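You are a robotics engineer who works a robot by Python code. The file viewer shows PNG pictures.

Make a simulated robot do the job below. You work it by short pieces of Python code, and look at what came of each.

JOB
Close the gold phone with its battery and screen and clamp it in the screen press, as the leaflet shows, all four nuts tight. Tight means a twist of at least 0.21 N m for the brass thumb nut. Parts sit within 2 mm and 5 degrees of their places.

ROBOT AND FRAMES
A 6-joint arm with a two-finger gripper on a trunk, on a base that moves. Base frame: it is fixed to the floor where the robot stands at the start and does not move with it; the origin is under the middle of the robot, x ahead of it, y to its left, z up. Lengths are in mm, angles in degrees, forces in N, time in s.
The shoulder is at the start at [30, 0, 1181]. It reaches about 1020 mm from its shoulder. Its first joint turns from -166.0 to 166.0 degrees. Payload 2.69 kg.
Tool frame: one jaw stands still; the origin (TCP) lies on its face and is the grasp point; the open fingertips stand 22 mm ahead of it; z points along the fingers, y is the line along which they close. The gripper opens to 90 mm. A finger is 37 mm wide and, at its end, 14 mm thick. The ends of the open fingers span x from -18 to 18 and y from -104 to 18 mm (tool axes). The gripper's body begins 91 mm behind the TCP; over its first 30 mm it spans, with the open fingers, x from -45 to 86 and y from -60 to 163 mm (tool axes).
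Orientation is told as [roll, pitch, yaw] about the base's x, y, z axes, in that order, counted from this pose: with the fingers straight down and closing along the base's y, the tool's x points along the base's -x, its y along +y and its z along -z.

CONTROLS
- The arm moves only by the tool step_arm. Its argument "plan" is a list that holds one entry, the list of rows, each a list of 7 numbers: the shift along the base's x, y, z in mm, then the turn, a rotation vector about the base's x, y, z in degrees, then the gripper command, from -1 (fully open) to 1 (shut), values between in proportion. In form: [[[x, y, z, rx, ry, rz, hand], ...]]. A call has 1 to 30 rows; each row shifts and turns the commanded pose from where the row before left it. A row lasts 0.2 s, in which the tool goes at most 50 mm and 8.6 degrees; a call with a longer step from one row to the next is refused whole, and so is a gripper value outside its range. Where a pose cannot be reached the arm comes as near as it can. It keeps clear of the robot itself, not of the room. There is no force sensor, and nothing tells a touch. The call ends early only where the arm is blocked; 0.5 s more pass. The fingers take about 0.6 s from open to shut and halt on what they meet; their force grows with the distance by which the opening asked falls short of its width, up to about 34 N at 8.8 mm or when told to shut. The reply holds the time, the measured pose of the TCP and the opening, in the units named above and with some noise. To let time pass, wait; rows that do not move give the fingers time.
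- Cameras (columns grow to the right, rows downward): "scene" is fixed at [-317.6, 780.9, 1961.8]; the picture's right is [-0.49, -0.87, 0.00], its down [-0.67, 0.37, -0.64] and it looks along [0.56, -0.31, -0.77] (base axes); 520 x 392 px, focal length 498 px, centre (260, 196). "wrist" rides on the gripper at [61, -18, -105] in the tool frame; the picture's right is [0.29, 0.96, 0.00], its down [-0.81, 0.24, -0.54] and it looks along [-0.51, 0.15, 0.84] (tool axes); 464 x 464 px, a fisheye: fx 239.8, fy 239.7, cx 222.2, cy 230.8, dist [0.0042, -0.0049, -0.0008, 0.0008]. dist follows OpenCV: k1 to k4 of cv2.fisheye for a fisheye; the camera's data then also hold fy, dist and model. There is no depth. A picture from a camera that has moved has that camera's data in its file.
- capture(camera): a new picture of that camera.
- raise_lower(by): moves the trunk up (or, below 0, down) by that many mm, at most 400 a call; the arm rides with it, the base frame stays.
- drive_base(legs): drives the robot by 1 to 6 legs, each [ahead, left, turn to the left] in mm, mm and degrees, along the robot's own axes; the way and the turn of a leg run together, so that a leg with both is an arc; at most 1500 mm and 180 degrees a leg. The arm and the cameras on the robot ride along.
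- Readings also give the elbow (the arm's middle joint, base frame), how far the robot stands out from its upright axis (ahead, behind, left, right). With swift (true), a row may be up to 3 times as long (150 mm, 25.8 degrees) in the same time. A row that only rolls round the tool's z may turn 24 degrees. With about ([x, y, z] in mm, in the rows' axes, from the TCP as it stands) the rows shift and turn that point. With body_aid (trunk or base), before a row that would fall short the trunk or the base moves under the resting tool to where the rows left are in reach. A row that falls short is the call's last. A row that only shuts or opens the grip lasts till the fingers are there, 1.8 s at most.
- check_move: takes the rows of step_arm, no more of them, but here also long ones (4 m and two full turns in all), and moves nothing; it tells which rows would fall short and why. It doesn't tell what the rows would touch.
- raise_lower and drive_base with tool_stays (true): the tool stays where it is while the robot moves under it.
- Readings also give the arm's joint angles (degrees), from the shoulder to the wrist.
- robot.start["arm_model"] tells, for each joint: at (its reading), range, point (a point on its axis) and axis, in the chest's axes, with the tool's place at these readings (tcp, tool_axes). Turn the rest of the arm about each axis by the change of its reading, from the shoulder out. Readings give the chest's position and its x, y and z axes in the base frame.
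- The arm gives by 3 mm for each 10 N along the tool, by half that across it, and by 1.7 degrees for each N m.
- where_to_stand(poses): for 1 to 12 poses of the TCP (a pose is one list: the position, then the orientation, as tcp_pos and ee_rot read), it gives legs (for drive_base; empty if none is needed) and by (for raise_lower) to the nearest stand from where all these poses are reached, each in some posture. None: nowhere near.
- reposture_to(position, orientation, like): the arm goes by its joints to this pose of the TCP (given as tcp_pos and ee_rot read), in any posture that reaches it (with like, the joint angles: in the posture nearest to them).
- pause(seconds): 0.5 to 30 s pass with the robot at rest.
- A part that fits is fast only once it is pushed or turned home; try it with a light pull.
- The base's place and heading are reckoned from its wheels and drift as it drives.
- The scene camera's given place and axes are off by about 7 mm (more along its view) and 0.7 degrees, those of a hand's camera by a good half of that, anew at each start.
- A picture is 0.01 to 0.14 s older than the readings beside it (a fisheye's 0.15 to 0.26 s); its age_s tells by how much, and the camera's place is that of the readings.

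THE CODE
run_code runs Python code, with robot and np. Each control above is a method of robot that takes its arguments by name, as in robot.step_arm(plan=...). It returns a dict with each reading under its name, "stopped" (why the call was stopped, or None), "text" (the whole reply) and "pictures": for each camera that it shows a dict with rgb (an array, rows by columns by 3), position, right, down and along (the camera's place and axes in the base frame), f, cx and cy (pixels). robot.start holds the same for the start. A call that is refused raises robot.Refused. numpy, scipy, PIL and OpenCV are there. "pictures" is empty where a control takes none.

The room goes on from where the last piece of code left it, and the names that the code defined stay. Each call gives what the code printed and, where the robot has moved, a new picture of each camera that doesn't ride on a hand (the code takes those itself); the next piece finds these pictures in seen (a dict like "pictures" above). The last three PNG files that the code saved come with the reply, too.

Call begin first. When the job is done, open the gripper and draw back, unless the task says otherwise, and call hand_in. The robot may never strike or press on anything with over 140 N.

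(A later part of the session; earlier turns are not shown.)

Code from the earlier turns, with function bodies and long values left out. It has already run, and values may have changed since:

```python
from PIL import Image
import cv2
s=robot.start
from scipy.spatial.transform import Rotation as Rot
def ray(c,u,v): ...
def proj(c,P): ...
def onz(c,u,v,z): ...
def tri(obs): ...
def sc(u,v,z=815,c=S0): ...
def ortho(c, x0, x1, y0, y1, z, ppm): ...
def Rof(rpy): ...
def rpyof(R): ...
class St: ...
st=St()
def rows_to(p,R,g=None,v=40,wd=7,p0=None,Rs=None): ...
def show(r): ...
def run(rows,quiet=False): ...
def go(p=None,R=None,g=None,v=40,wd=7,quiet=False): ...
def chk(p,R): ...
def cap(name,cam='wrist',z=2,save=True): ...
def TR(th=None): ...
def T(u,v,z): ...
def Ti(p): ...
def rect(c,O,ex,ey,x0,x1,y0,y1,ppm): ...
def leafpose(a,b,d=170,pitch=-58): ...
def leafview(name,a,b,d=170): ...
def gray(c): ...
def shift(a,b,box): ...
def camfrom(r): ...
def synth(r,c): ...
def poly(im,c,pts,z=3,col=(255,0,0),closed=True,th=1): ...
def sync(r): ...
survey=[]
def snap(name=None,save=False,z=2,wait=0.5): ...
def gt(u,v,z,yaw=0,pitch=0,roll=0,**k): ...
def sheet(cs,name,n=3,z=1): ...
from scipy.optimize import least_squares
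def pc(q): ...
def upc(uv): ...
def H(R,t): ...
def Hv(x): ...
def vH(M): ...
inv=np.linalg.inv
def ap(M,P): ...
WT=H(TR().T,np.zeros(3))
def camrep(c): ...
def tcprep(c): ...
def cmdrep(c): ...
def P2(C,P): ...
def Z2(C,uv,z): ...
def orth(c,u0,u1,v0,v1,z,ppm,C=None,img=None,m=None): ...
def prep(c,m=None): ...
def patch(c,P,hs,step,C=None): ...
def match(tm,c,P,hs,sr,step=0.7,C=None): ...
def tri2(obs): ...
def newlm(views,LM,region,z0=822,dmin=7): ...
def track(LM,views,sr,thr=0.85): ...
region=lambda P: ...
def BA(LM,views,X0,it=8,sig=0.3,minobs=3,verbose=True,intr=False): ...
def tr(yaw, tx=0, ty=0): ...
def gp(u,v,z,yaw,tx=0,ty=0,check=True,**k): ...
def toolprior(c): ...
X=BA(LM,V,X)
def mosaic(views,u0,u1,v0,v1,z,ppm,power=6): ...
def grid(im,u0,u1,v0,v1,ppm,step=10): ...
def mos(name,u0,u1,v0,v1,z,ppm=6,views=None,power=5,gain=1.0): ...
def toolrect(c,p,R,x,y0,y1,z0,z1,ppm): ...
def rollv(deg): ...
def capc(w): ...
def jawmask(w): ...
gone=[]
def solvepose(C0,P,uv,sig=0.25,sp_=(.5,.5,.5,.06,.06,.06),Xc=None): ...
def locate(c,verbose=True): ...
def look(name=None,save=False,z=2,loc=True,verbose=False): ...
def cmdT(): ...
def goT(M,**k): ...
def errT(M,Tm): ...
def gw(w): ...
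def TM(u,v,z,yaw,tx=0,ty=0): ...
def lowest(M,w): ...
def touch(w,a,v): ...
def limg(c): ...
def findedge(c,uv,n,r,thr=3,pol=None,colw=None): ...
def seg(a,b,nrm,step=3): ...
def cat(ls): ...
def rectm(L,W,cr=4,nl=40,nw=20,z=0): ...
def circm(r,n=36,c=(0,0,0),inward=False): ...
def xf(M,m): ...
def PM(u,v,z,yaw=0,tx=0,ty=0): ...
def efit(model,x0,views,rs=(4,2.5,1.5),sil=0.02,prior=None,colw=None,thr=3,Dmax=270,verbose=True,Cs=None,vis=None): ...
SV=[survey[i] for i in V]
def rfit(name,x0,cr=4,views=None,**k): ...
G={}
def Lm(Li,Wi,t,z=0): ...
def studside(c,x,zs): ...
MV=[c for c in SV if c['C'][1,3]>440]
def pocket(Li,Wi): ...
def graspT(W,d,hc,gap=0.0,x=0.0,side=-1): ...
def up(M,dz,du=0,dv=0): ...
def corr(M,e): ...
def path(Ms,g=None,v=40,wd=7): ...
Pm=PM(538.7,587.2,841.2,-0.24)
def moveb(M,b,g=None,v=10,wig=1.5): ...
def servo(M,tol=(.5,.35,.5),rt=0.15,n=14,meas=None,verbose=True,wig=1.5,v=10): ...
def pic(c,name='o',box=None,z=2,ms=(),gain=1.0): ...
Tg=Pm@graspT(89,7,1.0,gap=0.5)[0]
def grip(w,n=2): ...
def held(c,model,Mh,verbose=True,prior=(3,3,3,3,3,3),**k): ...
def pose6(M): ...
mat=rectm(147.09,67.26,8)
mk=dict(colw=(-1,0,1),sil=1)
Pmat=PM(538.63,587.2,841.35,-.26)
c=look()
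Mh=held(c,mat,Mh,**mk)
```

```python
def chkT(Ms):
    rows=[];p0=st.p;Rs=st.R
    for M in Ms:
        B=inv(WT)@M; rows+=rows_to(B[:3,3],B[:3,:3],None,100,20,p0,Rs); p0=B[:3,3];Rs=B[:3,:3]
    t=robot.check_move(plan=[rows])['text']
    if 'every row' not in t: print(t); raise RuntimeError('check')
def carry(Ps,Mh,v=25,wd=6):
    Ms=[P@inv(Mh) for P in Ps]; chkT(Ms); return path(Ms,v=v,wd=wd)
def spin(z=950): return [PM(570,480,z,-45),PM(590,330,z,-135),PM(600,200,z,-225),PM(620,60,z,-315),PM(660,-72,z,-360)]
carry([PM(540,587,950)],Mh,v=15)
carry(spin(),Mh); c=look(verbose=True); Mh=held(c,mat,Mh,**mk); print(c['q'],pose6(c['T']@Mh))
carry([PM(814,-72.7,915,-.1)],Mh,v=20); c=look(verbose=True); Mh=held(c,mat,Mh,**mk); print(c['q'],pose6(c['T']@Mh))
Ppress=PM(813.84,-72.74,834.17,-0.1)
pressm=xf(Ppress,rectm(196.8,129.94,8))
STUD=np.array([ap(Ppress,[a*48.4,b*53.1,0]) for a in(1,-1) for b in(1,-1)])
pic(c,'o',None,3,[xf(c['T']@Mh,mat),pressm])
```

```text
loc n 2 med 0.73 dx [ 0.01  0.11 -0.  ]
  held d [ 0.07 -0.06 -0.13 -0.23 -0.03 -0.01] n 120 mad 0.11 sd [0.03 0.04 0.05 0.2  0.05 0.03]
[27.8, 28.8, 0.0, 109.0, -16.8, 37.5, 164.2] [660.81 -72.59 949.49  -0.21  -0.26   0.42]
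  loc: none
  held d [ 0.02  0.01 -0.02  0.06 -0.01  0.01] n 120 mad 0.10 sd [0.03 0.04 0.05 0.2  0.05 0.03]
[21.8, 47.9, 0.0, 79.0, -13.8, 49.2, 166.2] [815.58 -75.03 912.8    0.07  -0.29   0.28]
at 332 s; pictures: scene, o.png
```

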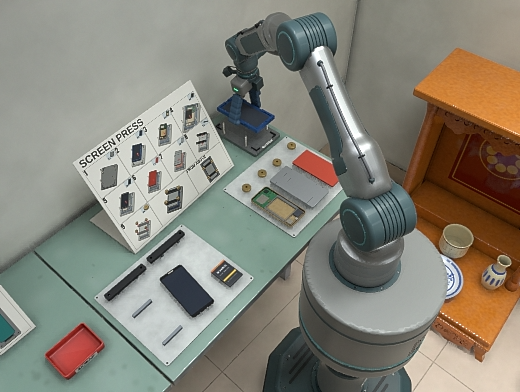

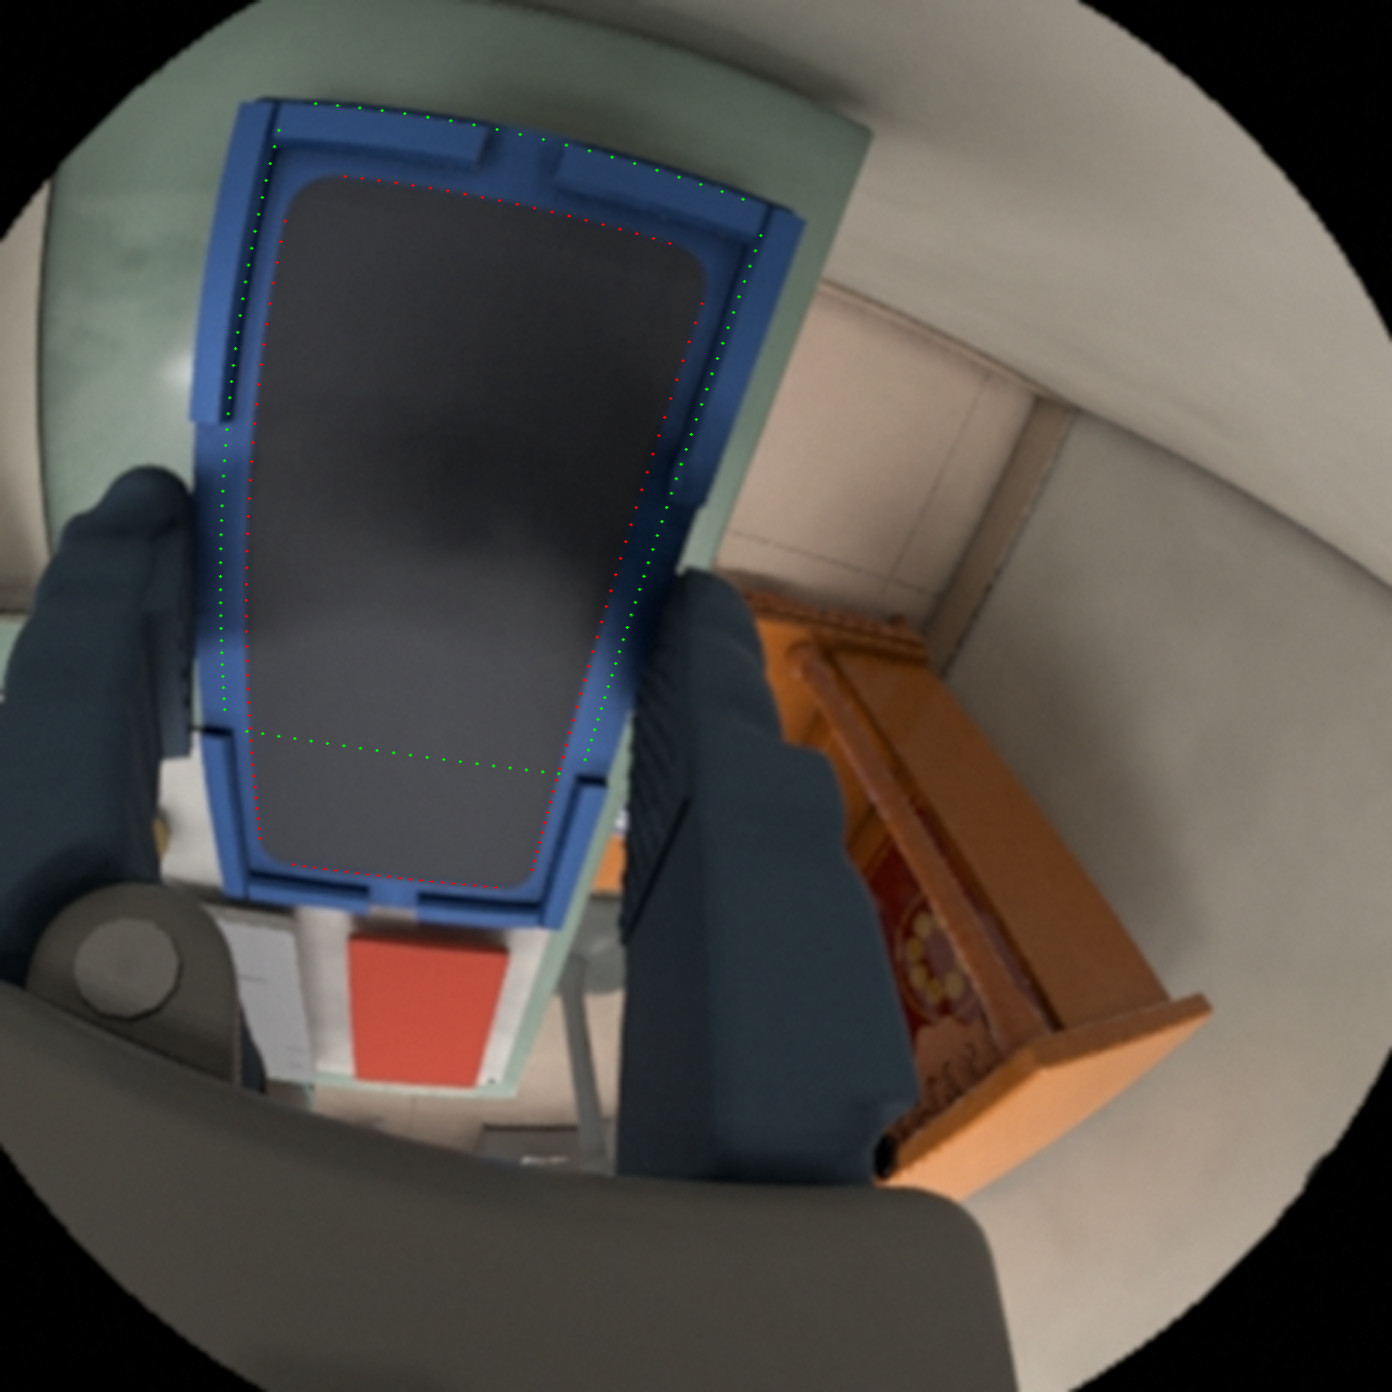

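```python
# static edges near the press
def linefit(name,mk_,x0,**k):
    print(name,end=' '); return efit(mk_,x0,SV,**k)
e1=linefit('table right',lambda x: cat([(np.c_[np.linspace(700,925,60),x[0]+x[1]*np.linspace(-1,1,60),np.full(60,x[2])],np.tile([1.,0,0],(60,1)),np.tile([0,-1.,0],(60,1)))]),[-160,0,820],rs=(6,3,1.5),prior=(9,9,1))
e2=linefit('table far',lambda x: cat([(np.c_[x[0]+x[1]*np.linspace(-1,1,60),np.linspace(-150,40,60),np.full(60,x[2])],np.tile([0,1.,0],(60,1)),np.tile([1.,0,0],(60,1)))]),[940,0,820],rs=(8,3,1.5),prior=(9,9,1))
def occl(c,M,L,W,zs=(0,-9),pad=3):
    m=c['m'].copy(); P=np.concatenate([rectm(L,W,0,z=z)[0] for z in zs])
    cv2.fillConvexPoly(m,cv2.convexHull(np.round(P2(c['C'],ap(M,P))).astype(np.int32)),0)
    return cv2.erode(m,np.ones((2*pad-1,2*pad-1),np.uint8)) if pad>1 else m
def eloc(c,model,m=None,verbose=False,rs=(3,1.5,1.5),sp_=(.5,.5,.5,.06,.06,.06),**k):
    m0=c['m']; T0=toolprior(c); C0=T0@X; Xi=inv(X)
    if m is not None: c['m']=m
    try:
        x=efit(lambda x: xf(T0@inv(Hv(x))@inv(T0),model),np.zeros(6),[c],Cs=[C0],prior=np.array(sp_)/1.5,rs=rs,verbose=False,**k)
        c['T']=T0@Hv(x); c['C']=c['T']@X
        if verbose: print('  eloc d',x,'n',len(efit.e),'mad %.2f'%np.median(abs(efit.e)),'sd',efit.sd)
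    finally: c['m']=m0
    return c['T']
def used(c):
    return [ (q,) for C,i,q,n,_ in efit.data]
def pic2(c,name='o',box=(0,0,330,330),z=4,ms=(),gain=1.0):
    im=pic(c,None,box,z,ms,gain)
    for C,i,q,n,_ in efit.data:
        for p in (q+.5-box[:2])*z-.5: cv2.circle(im,tuple(np.round(p*16).astype(int)),20,(255,0,255),-1,cv2.LINE_AA,4)
    Image.fromarray(im).save(name+'.png')
st.b=errT(c['T'],cmdT())
Pt=PM(814.0,-72.72,834.1+9.2,-0.1)
moveb(up(Pt,50)@inv(Mh),st.b); c=look(loc=False); st.b=errT(c['T'],cmdT()); print(pose6(c['T']@Mh))
moveb(up(Pt,10)@inv(Mh),st.b,v=8); c=look(loc=False); Mh=held(c,mat,Mh,**mk)
eloc(c,pressm,occl(c,c['T']@Mh,171,90,(3,-9),1),True); print(pose6(c['T']@Mh))
pic2(c,ms=[xf(c['T']@Mh,mat),pressm])
```

```text
table right [-165.41   -0.41  816.85] n 292 views 7 mad 0.17 sd [0.03 0.03 0.1 ]
table far [952.8    0.72 817.04] n 66 views 4 mad 0.26 sd [0.26 0.17 0.64]
[815.14 -73.46 893.63   0.24   0.09  -0.18]
  held d [-0.    0.01 -0.02 -0.03  0.01  0.02] n 120 mad 0.09 sd [0.03 0.04 0.05 0.2  0.05 0.03]
  eloc d [ 0.05  0.43 -0.11  0.01  0.02  0.04] n 53 mad 0.09 sd [0.05 0.06 0.08 0.04 0.04 0.03]
[811.39 -71.38 853.24   0.02   0.2   -0.19]
at 335 s; pictures: scene, o.png
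```

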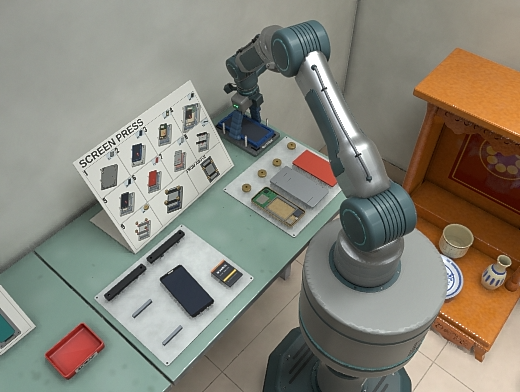

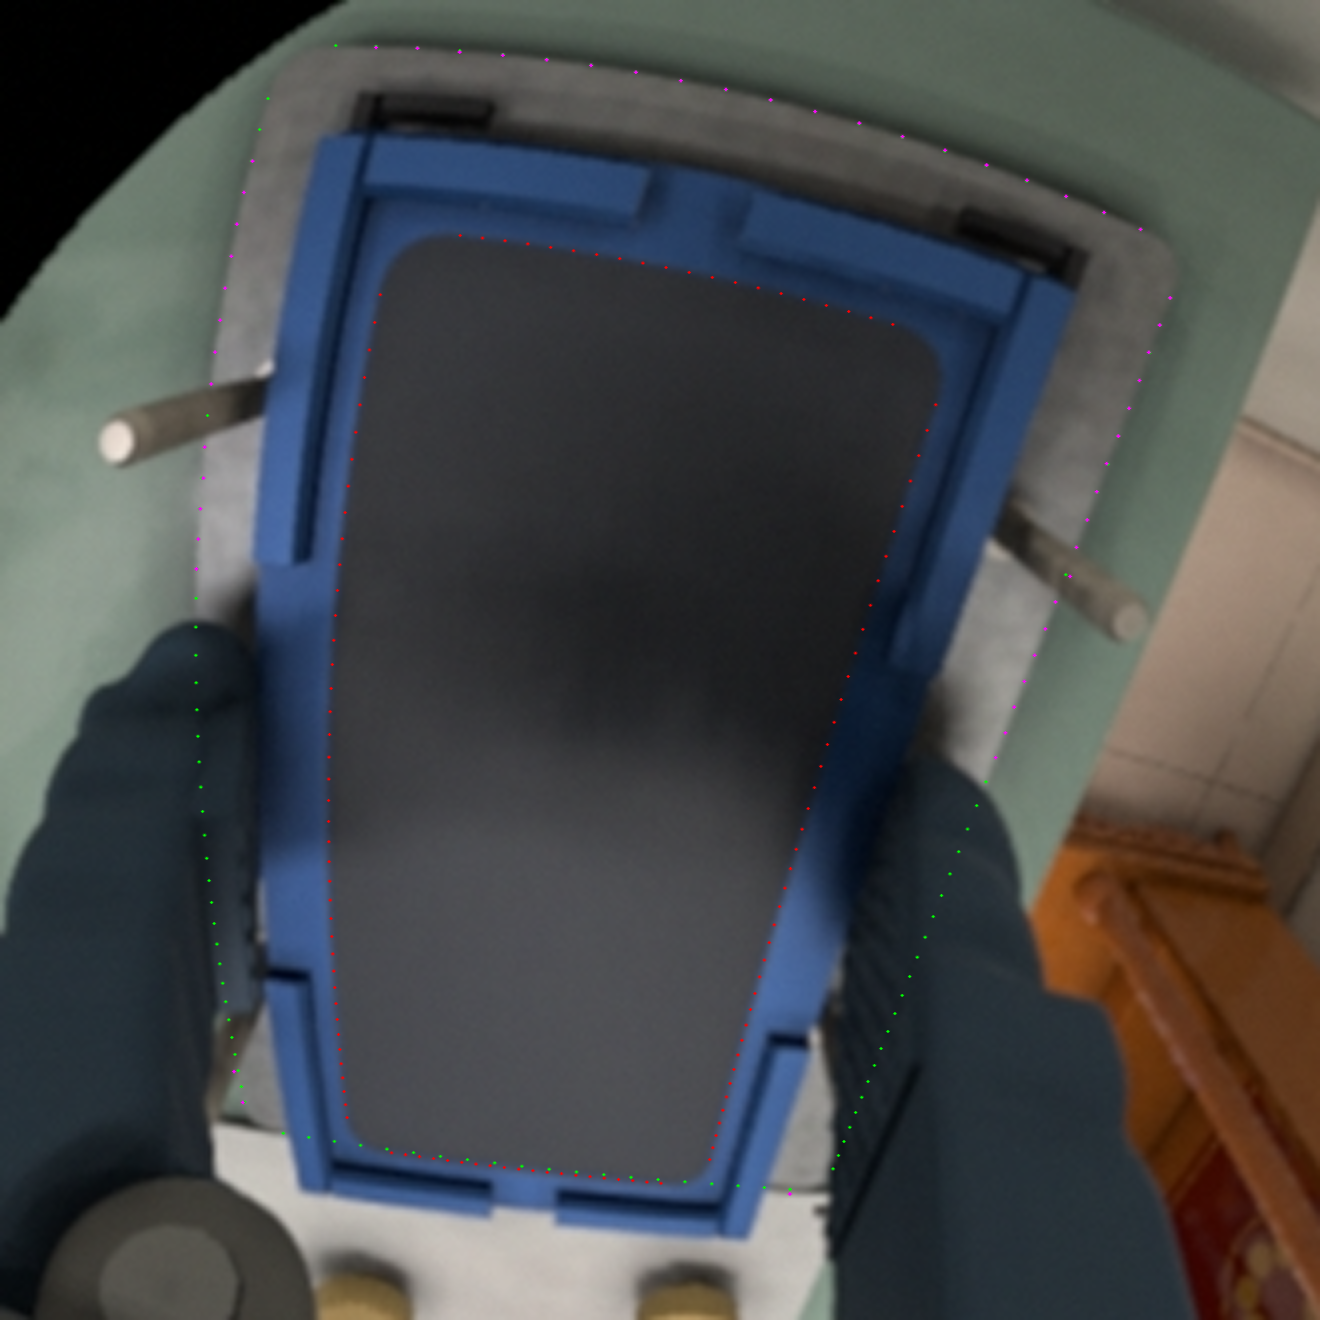

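```python
pressm=xf(Ppress,rectm(196.8,129.94,8,70,45))
def mk_meas(Mh,L,W,zs,model=None):
    def meas(c):
        return eloc(c,model or pressm,occl(c,toolprior(c)@Mh,L,W,zs,2))
    return meas
meas=mk_meas(Mh,171,90,(3,-9))
st.b=errT(c['T'],cmdT())
c=servo(up(Pt,6)@inv(Mh),tol=(.5,.35,.7),meas=meas)
for dz in (2.5,0.3):
    moveb(up(Pt,dz)@inv(Mh),st.b,v=2); c=look(loc=False); meas(c); M2=held(c,mat,Mh,**mk); print(dz,errT(c['T']@M2,Pt))
```

```text
servo it 13 err [ 0.19 -0.04 -0.25 -0.1   0.09 -0.12] bias [ 0.88 -2.21 -1.87  0.2   0.03 -0.07] w 88.0
  held d [ 0.01  0.   -0.05 -0.05  0.06 -0.01] n 120 mad 0.09 sd [0.03 0.04 0.05 0.2  0.05 0.03]
2.5 [-0.23  0.65  2.91  0.28 -0.29  0.14]
  held d [ 0.01 -0.02 -0.03  0.05 -0.05  0.  ] n 120 mad 0.09 sd [0.03 0.04 0.05 0.21 0.05 0.03]
0.3 [ 0.02  0.08  1.05  0.5  -0.33  0.14]
at 353 s; pictures: scene
```

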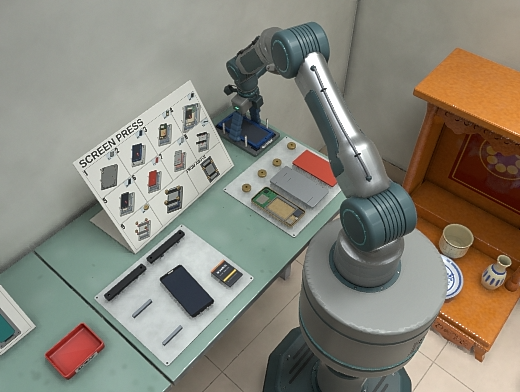

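```python
for i in range(2):
    path([up(cmdT(),-1.0)]); c=look(loc=False); meas(c); M2=held(c,mat,Mh,**mk); print(errT(c['T']@M2,Pt),errT(c['T'],cmdT()),lowest(c['T'],c['w']))
pic2(c)
```

```text
held d [-0.01  0.   -0.01 -0.08 -0.09 -0.01] n 120 mad 0.11 sd [0.03 0.04 0.05 0.2  0.05 0.03]
[ 0.01  0.12  0.95  0.49 -0.36  0.12] [ 0.92 -2.22 -0.63  0.78 -0.24  0.05] (np.float64(835.8162464926149), np.float64(835.1558542726995))
  held d [ 0.02 -0.01 -0.08 -0.03 -0.03  0.01] n 120 mad 0.10 sd [0.03 0.04 0.05 0.2  0.05 0.03]
[ 0.04  0.11  0.58  0.8  -0.36  0.08] [ 0.87 -2.28 -0.12  1.03 -0.3   0.  ] (np.float64(835.2924516667268), np.float64(835.0836594525477))
at 355 s; pictures: scene, o.png
```

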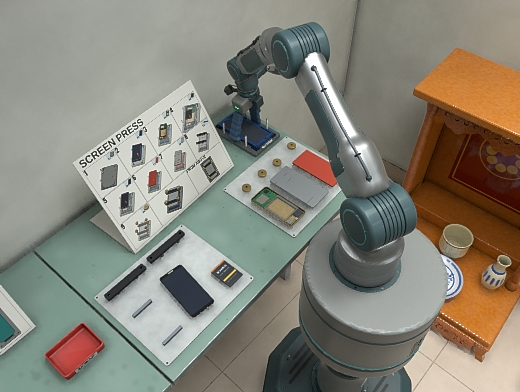

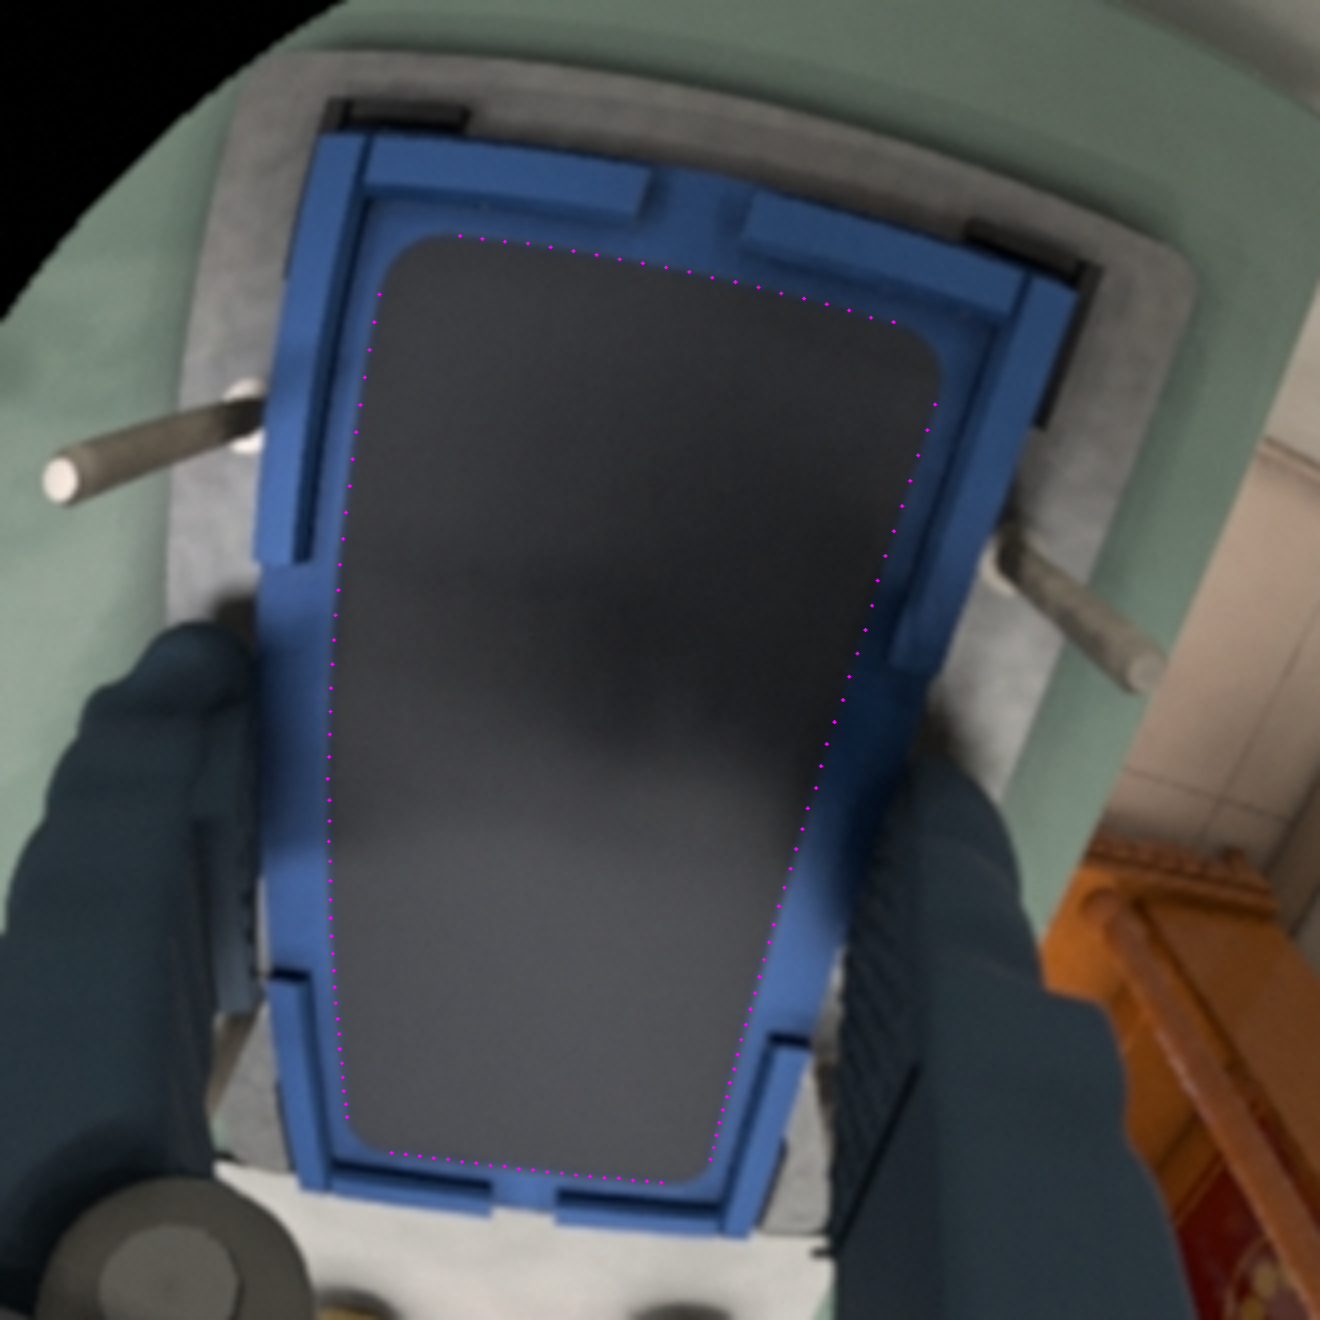

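```python
path([up(cmdT(),1.6)]); grip(90,3); c=look(loc=False); meas(c); M2=held(c,mat,Mh,**mk); print(errT(c['T']@M2,Pt),c['w'])
path([up(cmdT(),0,0,-0.6),up(cmdT(),14,0,-0.6)],v=4); path([up(cmdT(),50)],v=15)
def pview(poses):
    cs=[]
    for a in poses:
        gp(*a); cs.append(look(loc=False))
    return cs
gone.append((720,910,-125,-20))
cs=pview([(810,-125,915,-180),(770,-100,915,-180),(800,-160,915,-180)])
for c in cs: eloc(c,pressm,occl(c,Pt,171,90,(3,-9),2),True)
G['mat2']=efit(lambda x: xf(PM(*x),mat),[814,-72.7,842.7,0],cs,**mk)
for c in cs: print(pose6(c['T']@held(c,mat,inv(c['T'])@Pt,**mk)))
pic(cs[0],'o',(0,0,330,330),4)
```

```text
held d [ 0.44  0.04 -1.26  0.1   0.14 -0.39] n 120 mad 0.08 sd [0.03 0.04 0.05 0.21 0.05 0.03]
[-0.09  0.43 -0.67  0.35 -0.18 -0.1 ] 89.9
  eloc d [ 0.04  0.3  -0.78  0.04  0.03  0.03] n 148 mad 0.11 sd [0.07 0.07 0.08 0.04 0.03 0.03]
  eloc d [-0.29 -0.39 -0.25  0.01 -0.04 -0.02] n 154 mad 0.13 sd [0.09 0.07 0.06 0.04 0.03 0.02]
  eloc d [ 0.35  0.78  0.48 -0.02  0.02  0.06] n 80 mad 0.09 sd [0.1  0.15 0.13 0.04 0.04 0.03]
[813.94 -72.15 842.3   -0.09] n 353 views 3 mad 0.19 sd [0.02 0.02 0.04 0.02]
  held d [-0.18  0.59 -1.13 -0.49  0.   -0.02] n 120 mad 0.12 sd [0.05 0.04 0.17 0.26 0.15 0.05]
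[813.82 -72.13 842.17  -0.49   0.    -0.12]
  held d [-0.38  0.41 -0.63 -0.09 -0.55  0.09] n 113 mad 0.10 sd [0.09 0.04 0.09 0.32 0.17 0.04]
[813.62 -72.31 842.67  -0.09  -0.55  -0.  ]
  held d [ 0.01  0.96 -1.11 -0.79 -0.14 -0.1 ] n 120 mad 0.10 sd [0.06 0.07 0.18 0.17 0.18 0.07]
[814.02 -71.76 842.19  -0.79  -0.14  -0.2 ]
at 363 s; pictures: scene, o.png
```

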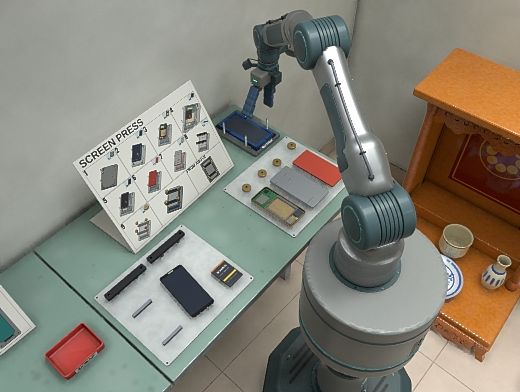

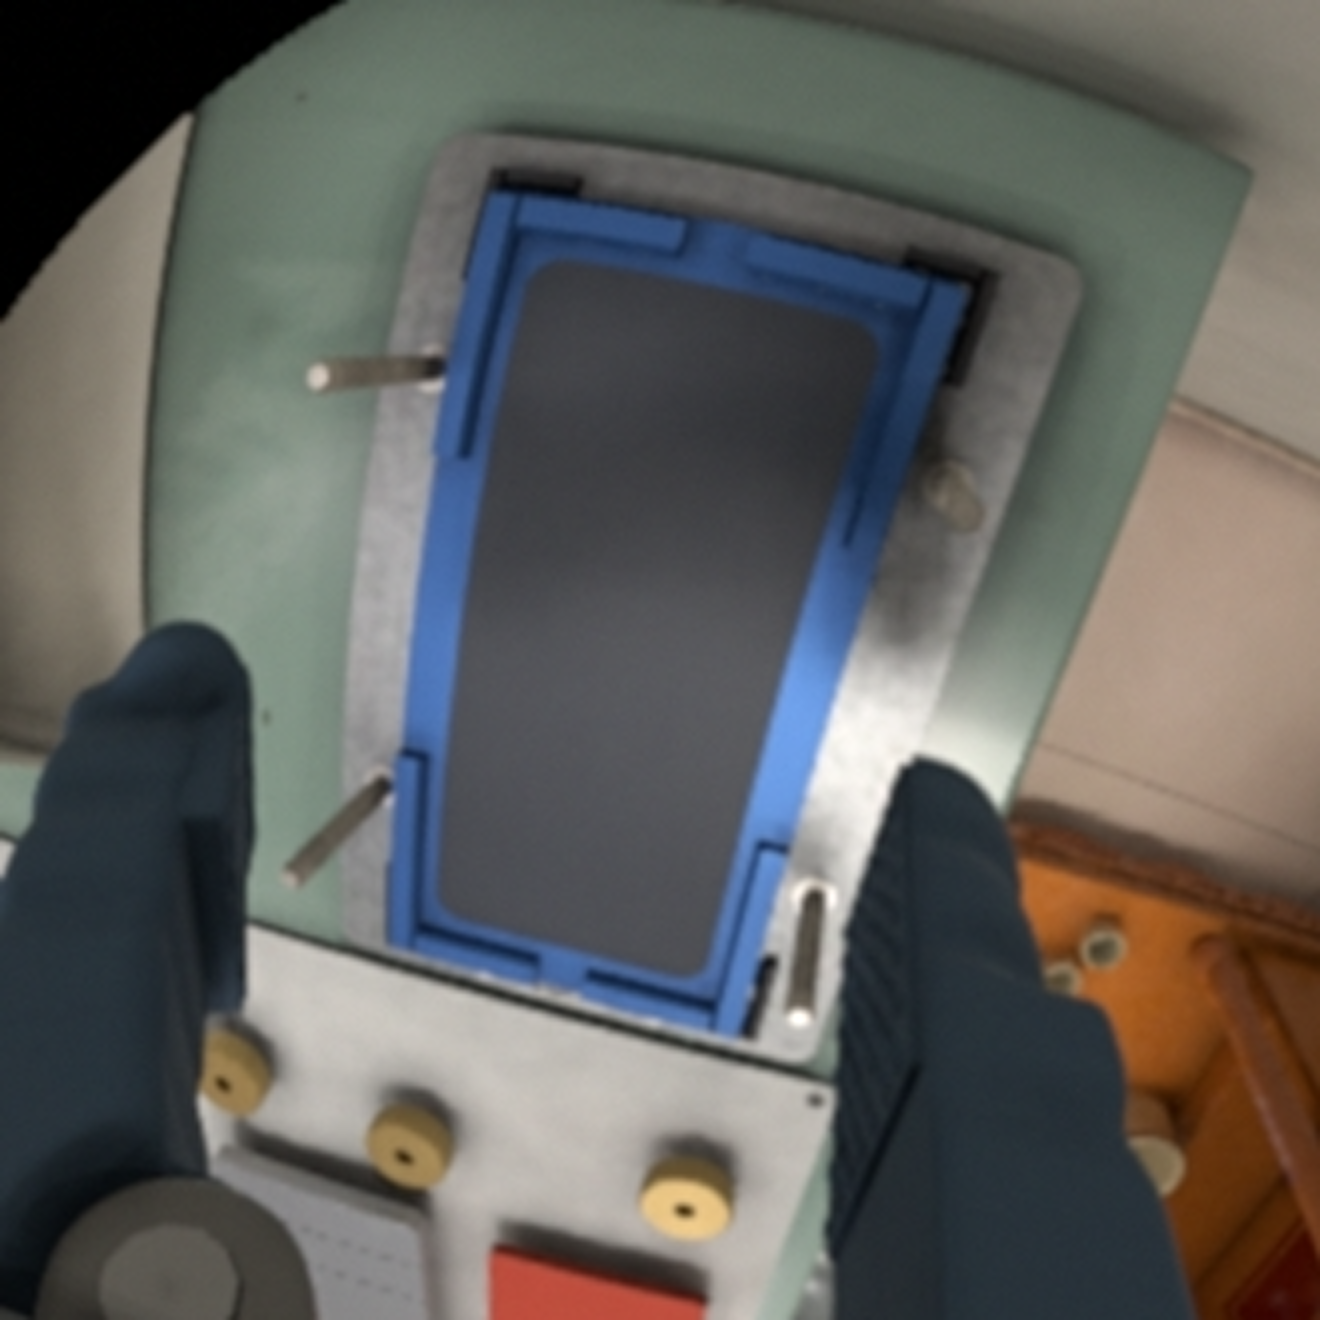

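```python
PhV=[c for c in SV if abs(c['C'][1,3]-111)<140 and c['C'][0,3]<700]
Pph=PM(528.03,111.13,839.93,-0.25)
G['ph_in']=rfit('rim inner',[528.03,111.13,840,-.25,150.6,71.0],10,PhV,colw=(.4,.4,.2),sil=1,rs=(1.5,1.2,1.2))
G['ph_out']=rfit('rim outer',[528.03,111.13,840,-.25,154.6,75.0],10,PhV,colw=(-1,0,1),rs=(2,1.5,1.2))
G['bay']=rfit('bay top',[516.8,111.13,838,-.25,73,54],4,PhV,colw=(.3,.3,.4),sil=1,rs=(1.5,1.2,1.2))
G['bayf']=rfit('bay floor',[516.8,111.13,834,-.25,71,51],4,PhV,colw=(-1,0,1),sil=1,rs=(2,1.5,1.2))
G['batt2']=rfit('batt',[489.8,372.56,837.2,-.3,70.4,50.1],3,rs=(2,1.5,1.2))
print('pocket top',end=' '); G['pk']=efit(lambda x: xf(PM(*x[:4]),pocket(x[4],x[5])),[538.65,587.2,844.3,-.24,158,77.5],MV,colw=(-.2,-.3,-.5),sil=1,rs=(1.5,1.2,1.2))
print('pocket foot',end=' '); G['pk2']=efit(lambda x: xf(PM(*x[:4]),pocket(x[4],x[5])),[538.65,587.2,841,-.24,155,75],MV,colw=(.2,.3,.5),sil=1,rs=(1.5,1.2,1.2))
pic(survey[38],'o',(40,70,300,240),6)
pic(survey[17],'p',(150,20,350,250),6)
```

```text
rim inner [528.   111.1  840.22  -0.28 150.45  70.82] n 2353 views 24 mad 0.14 sd [0.01 0.01 0.02 0.01 0.02 0.01]
rim outer [528.13 111.04 840.59  -0.22 155.18  75.51] n 1675 views 23 mad 0.19 sd [0.01 0.01 0.03 0.01 0.04 0.02]
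bay top [516.66 111.16 837.19  -0.27  73.4   53.62] n 2320 views 24 mad 0.12 sd [0.01 0.01 0.02 0.02 0.02 0.01]
bay floor [516.68 111.15 836.78  -0.3   72.13  52.25] n 2506 views 24 mad 0.28 sd [0.01 0.01 0.02 0.02 0.02 0.02]
batt [489.33 372.55 837.04  -0.3   69.94  50.1 ] n 797 views 16 mad 0.11 sd [0.02 0.01 0.03 0.03 0.05 0.03]
pocket top [538.7  587.16 843.84  -0.2  157.47  77.91] n 1102 views 12 mad 0.25 sd [0.01 0.01 0.03 0.01 0.03 0.02]
pocket foot [538.68 587.1  842.07  -0.23 153.94  74.18] n 1013 views 12 mad 0.25 sd [0.01 0.01 0.04 0.01 0.03 0.03]
at 363 s; pictures: o.png, p.png
```

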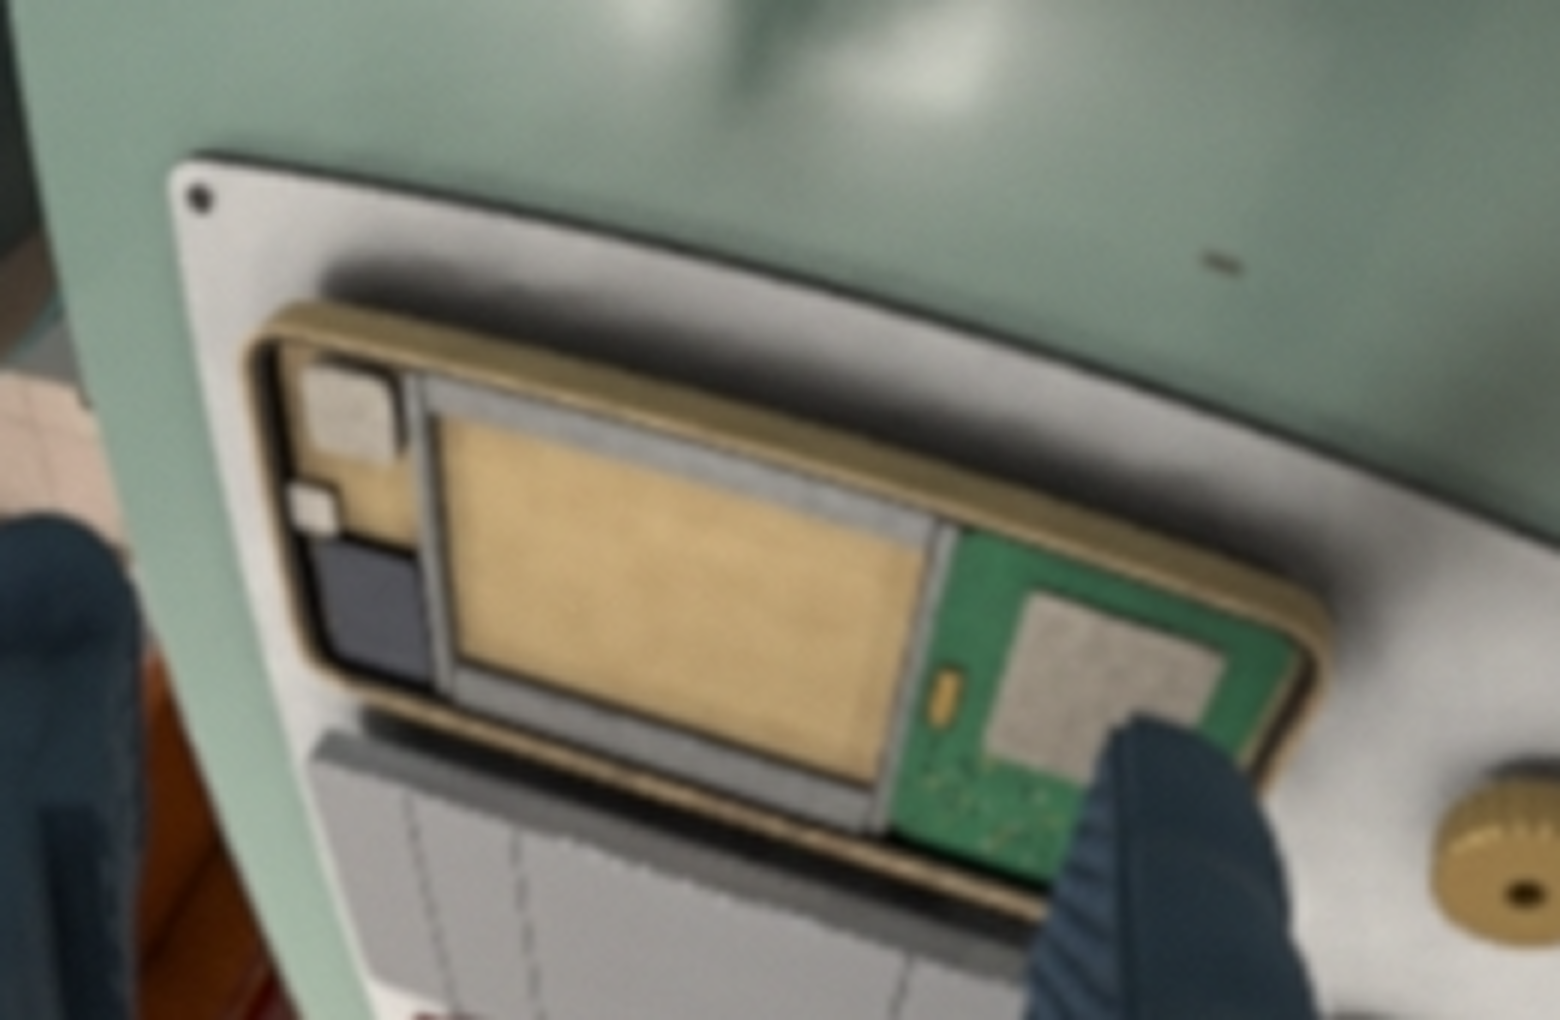

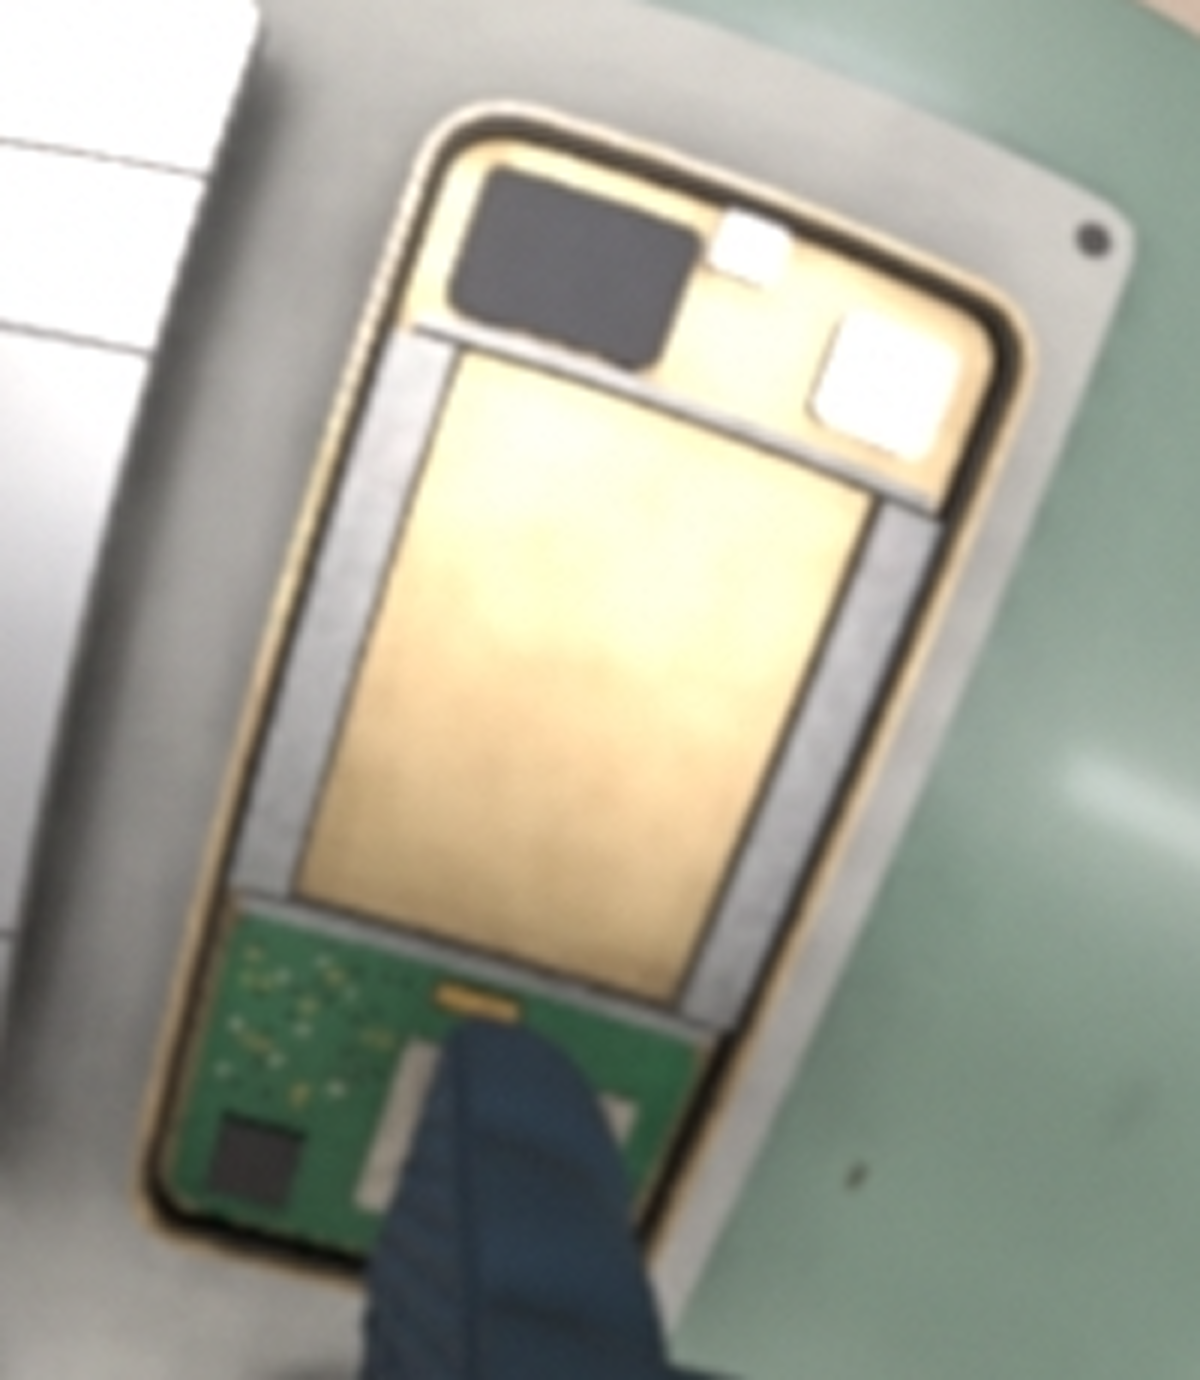

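```python
Pph=PM(528.03,111.1,840.4,-0.26)
Gp,a,wq=graspT(75,5.5,3.0,gap=0.5); print(a,wq)
Tg=Pph@Gp
gp(700,-90,930,-180); gp(600,30,930,-180)
try: chkT([up(Tg,40),Tg])
except RuntimeError: pass
am=s['arm_model']
def FK(q):
    M=np.eye(4)
    for j in range(7):
        ax=np.array(am['axis'][j])
        if np.linalg.norm(ax)==0: continue
        R=Rot.from_rotvec(ax/np.linalg.norm(ax)*(q[j]-am['at'][j]),degrees=True).as_matrix(); p=np.array(am['point'][j]); M=M@H(R,p-R@p)
    return M@H(Rot.from_matrix(np.array(am['tool_axes']).T).as_matrix(),am['tcp'])
def chest(r=None):
    r=r or st.last; return WT@H(Rot.from_matrix(np.array(r['chest axes']).T).as_matrix(),r['chest position'])
def IK(M,q0,ch):
    f=lambda x: errT(ch@FK(np.r_[x[:2],0,x[2:]]),M)*[1,1,1,3,3,3]
    o=least_squares(f,np.delete(q0,2)); return o.x.round(0),round(o.cost,1)
q0=np.array(st.last['joint angles']); print(errT(chest()@FK(q0),cmdT()))
Tpr=PM(814,-72,850)@Gp
Tb=PM(489.3,372.5,837,0)@graspT(50,3,3)[0]; Ts=PM(534.6,475,835.3,-8.3)@graspT(69.6,3,3)[0]; Tpl=PM(527.7,11.4,841.4)@graspT(82,6,2)[0]
for dv,dz in [(0,0),(0,-80),(60,-80),(90,-50),(120,0)]:
    ch=up(chest(),dz,0,dv); print(dv,dz,[IK(M,q0,ch) for M in (Tg,Tpr,Tpl,Tb,Ts)])
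```

```text
8.221528315499686 73.22567869847371
would fall short: row 1, 2 (row 1: joint 6 at its end (1 is at the shoulder); short by 35.0 mm and 4.0 degrees; another posture of the arm reaches the last pose; with body_aid the robot looks for a place from which the rows are in reach)
[-1.53 -3.43  2.61 -0.01 -0.74  0.03]
0 0 [(array([ 11.,  28., 142., -44.,  12., 212.]), np.float64(0.0)), (array([ 22.,  54.,  78., -11.,  46., 165.]), np.float64(0.0)), (array([ 26.,  29., 137., -44.,  13., 197.]), np.float64(0.0)), (array([-37.,  29., 138., -22.,  19., 238.]), np.float64(0.0)), (array([-43.,  36., 122., -11.,  30., 242.]), np.float64(0.0))]
0 -80 [(array([ 11.,  14., 141., -20.,  24., 187.]), np.float64(0.0)), (array([ 22.,  47.,  77., -10.,  53., 163.]), np.float64(0.0)), (array([ 26.,  17., 136., -22.,  24., 173.]), np.float64(0.0)), (array([-37.,  17., 137., -13.,  32., 228.]), np.float64(0.0)), (array([-43.,  26., 121.,  -9.,  41., 238.]), np.float64(0.0))]
60 -80 [(array([ 21.,  16., 139., -19.,  24., 177.]), np.float64(0.0)), (array([ 27.,  51.,  70.,  -9.,  56., 158.]), np.float64(0.0)), (array([ 34.,  20., 131., -20.,  24., 163.]), np.float64(0.0)), (array([-28.,  14., 143., -16.,  29., 222.]), np.float64(0.0)), (array([-37.,  22., 128., -11.,  37., 234.]), np.float64(0.0))]
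90 -50 [(array([ 25.,  21., 137., -23.,  19., 176.]), np.float64(0.0)), (array([ 29.,  55.,  66.,  -9.,  55., 156.]), np.float64(0.0)), (array([ 38.,  26., 129., -22.,  21., 162.]), np.float64(0.0)), (array([-24.,  18., 145., -22.,  22., 224.]), np.float64(0.0)), (array([-34.,  25., 131., -14.,  31., 234.]), np.float64(0.0))]
120 0 [(array([ 30.,  30., 135., -34.,  13., 183.]), np.float64(0.0)), (array([ 31.,  61.,  62.,  -9.,  53., 154.]), np.float64(0.0)), (array([ 41.,  34., 126., -28.,  16., 165.]), np.float64(0.0)), (array([-18.,  26., 147., -42.,  12., 240.]), np.float64(0.0)), (array([-30.,  31., 134., -20.,  22., 237.]), np.float64(0.0))]
at 366 s; pictures: scene
```

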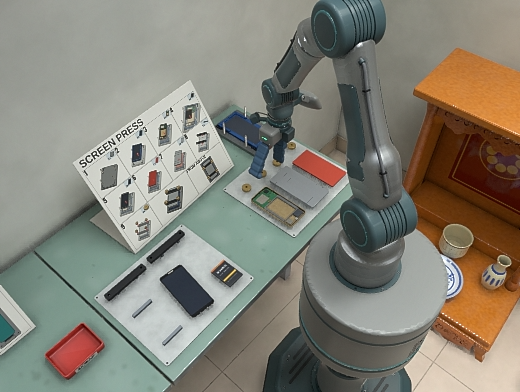

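```python
gp(600,100,950,-90); gp(590,120,950,0); gp(590,100,950,90); gp(560,80,915,140,-5)
chkT([up(Tg,32),Tg]); path([up(Tg,32)],v=20,wd=5); c=look(verbose=True); print(c['q']); st.b=errT(c['T'],cmdT())
grip(80)
c=servo(up(Tg,9),tol=(1,.6,.8)); print(c['q'])
rim=rectm(150.45,70.82,10); rk=dict(colw=(.4,.4,.2),sil=1,rs=(2,1.2,1.2))
Prim=PM(528.0,111.1,840.22,-.28)
Mh=held(c,rim,inv(c['T'])@Prim,**rk); print(pose6(c['T']@Mh))
pic2(c)
```

```text
loc n 59 med 0.26 dx [ 0.42 -0.27  0.17]
[11.5, 22.2, 0.0, 142.3, -30.0, 15.9, -162.9]
servo it 14 err [-0.24  0.35  0.11  0.14  0.01  0.15] bias [ 0.75 -1.24 -0.86  0.25 -0.09  0.22] w 80.3
[11.4, 25.7, 0.0, 142.8, -39.6, 12.5, -152.9]
  held d [ 0.36 -0.02  0.51 -0.48 -0.05  0.08] n 120 mad 0.15 sd [0.03 0.05 0.07 0.27 0.07 0.03]
[528.36 111.08 840.73  -0.48  -0.05  -0.2 ]
at 398 s; pictures: scene, o.png
```

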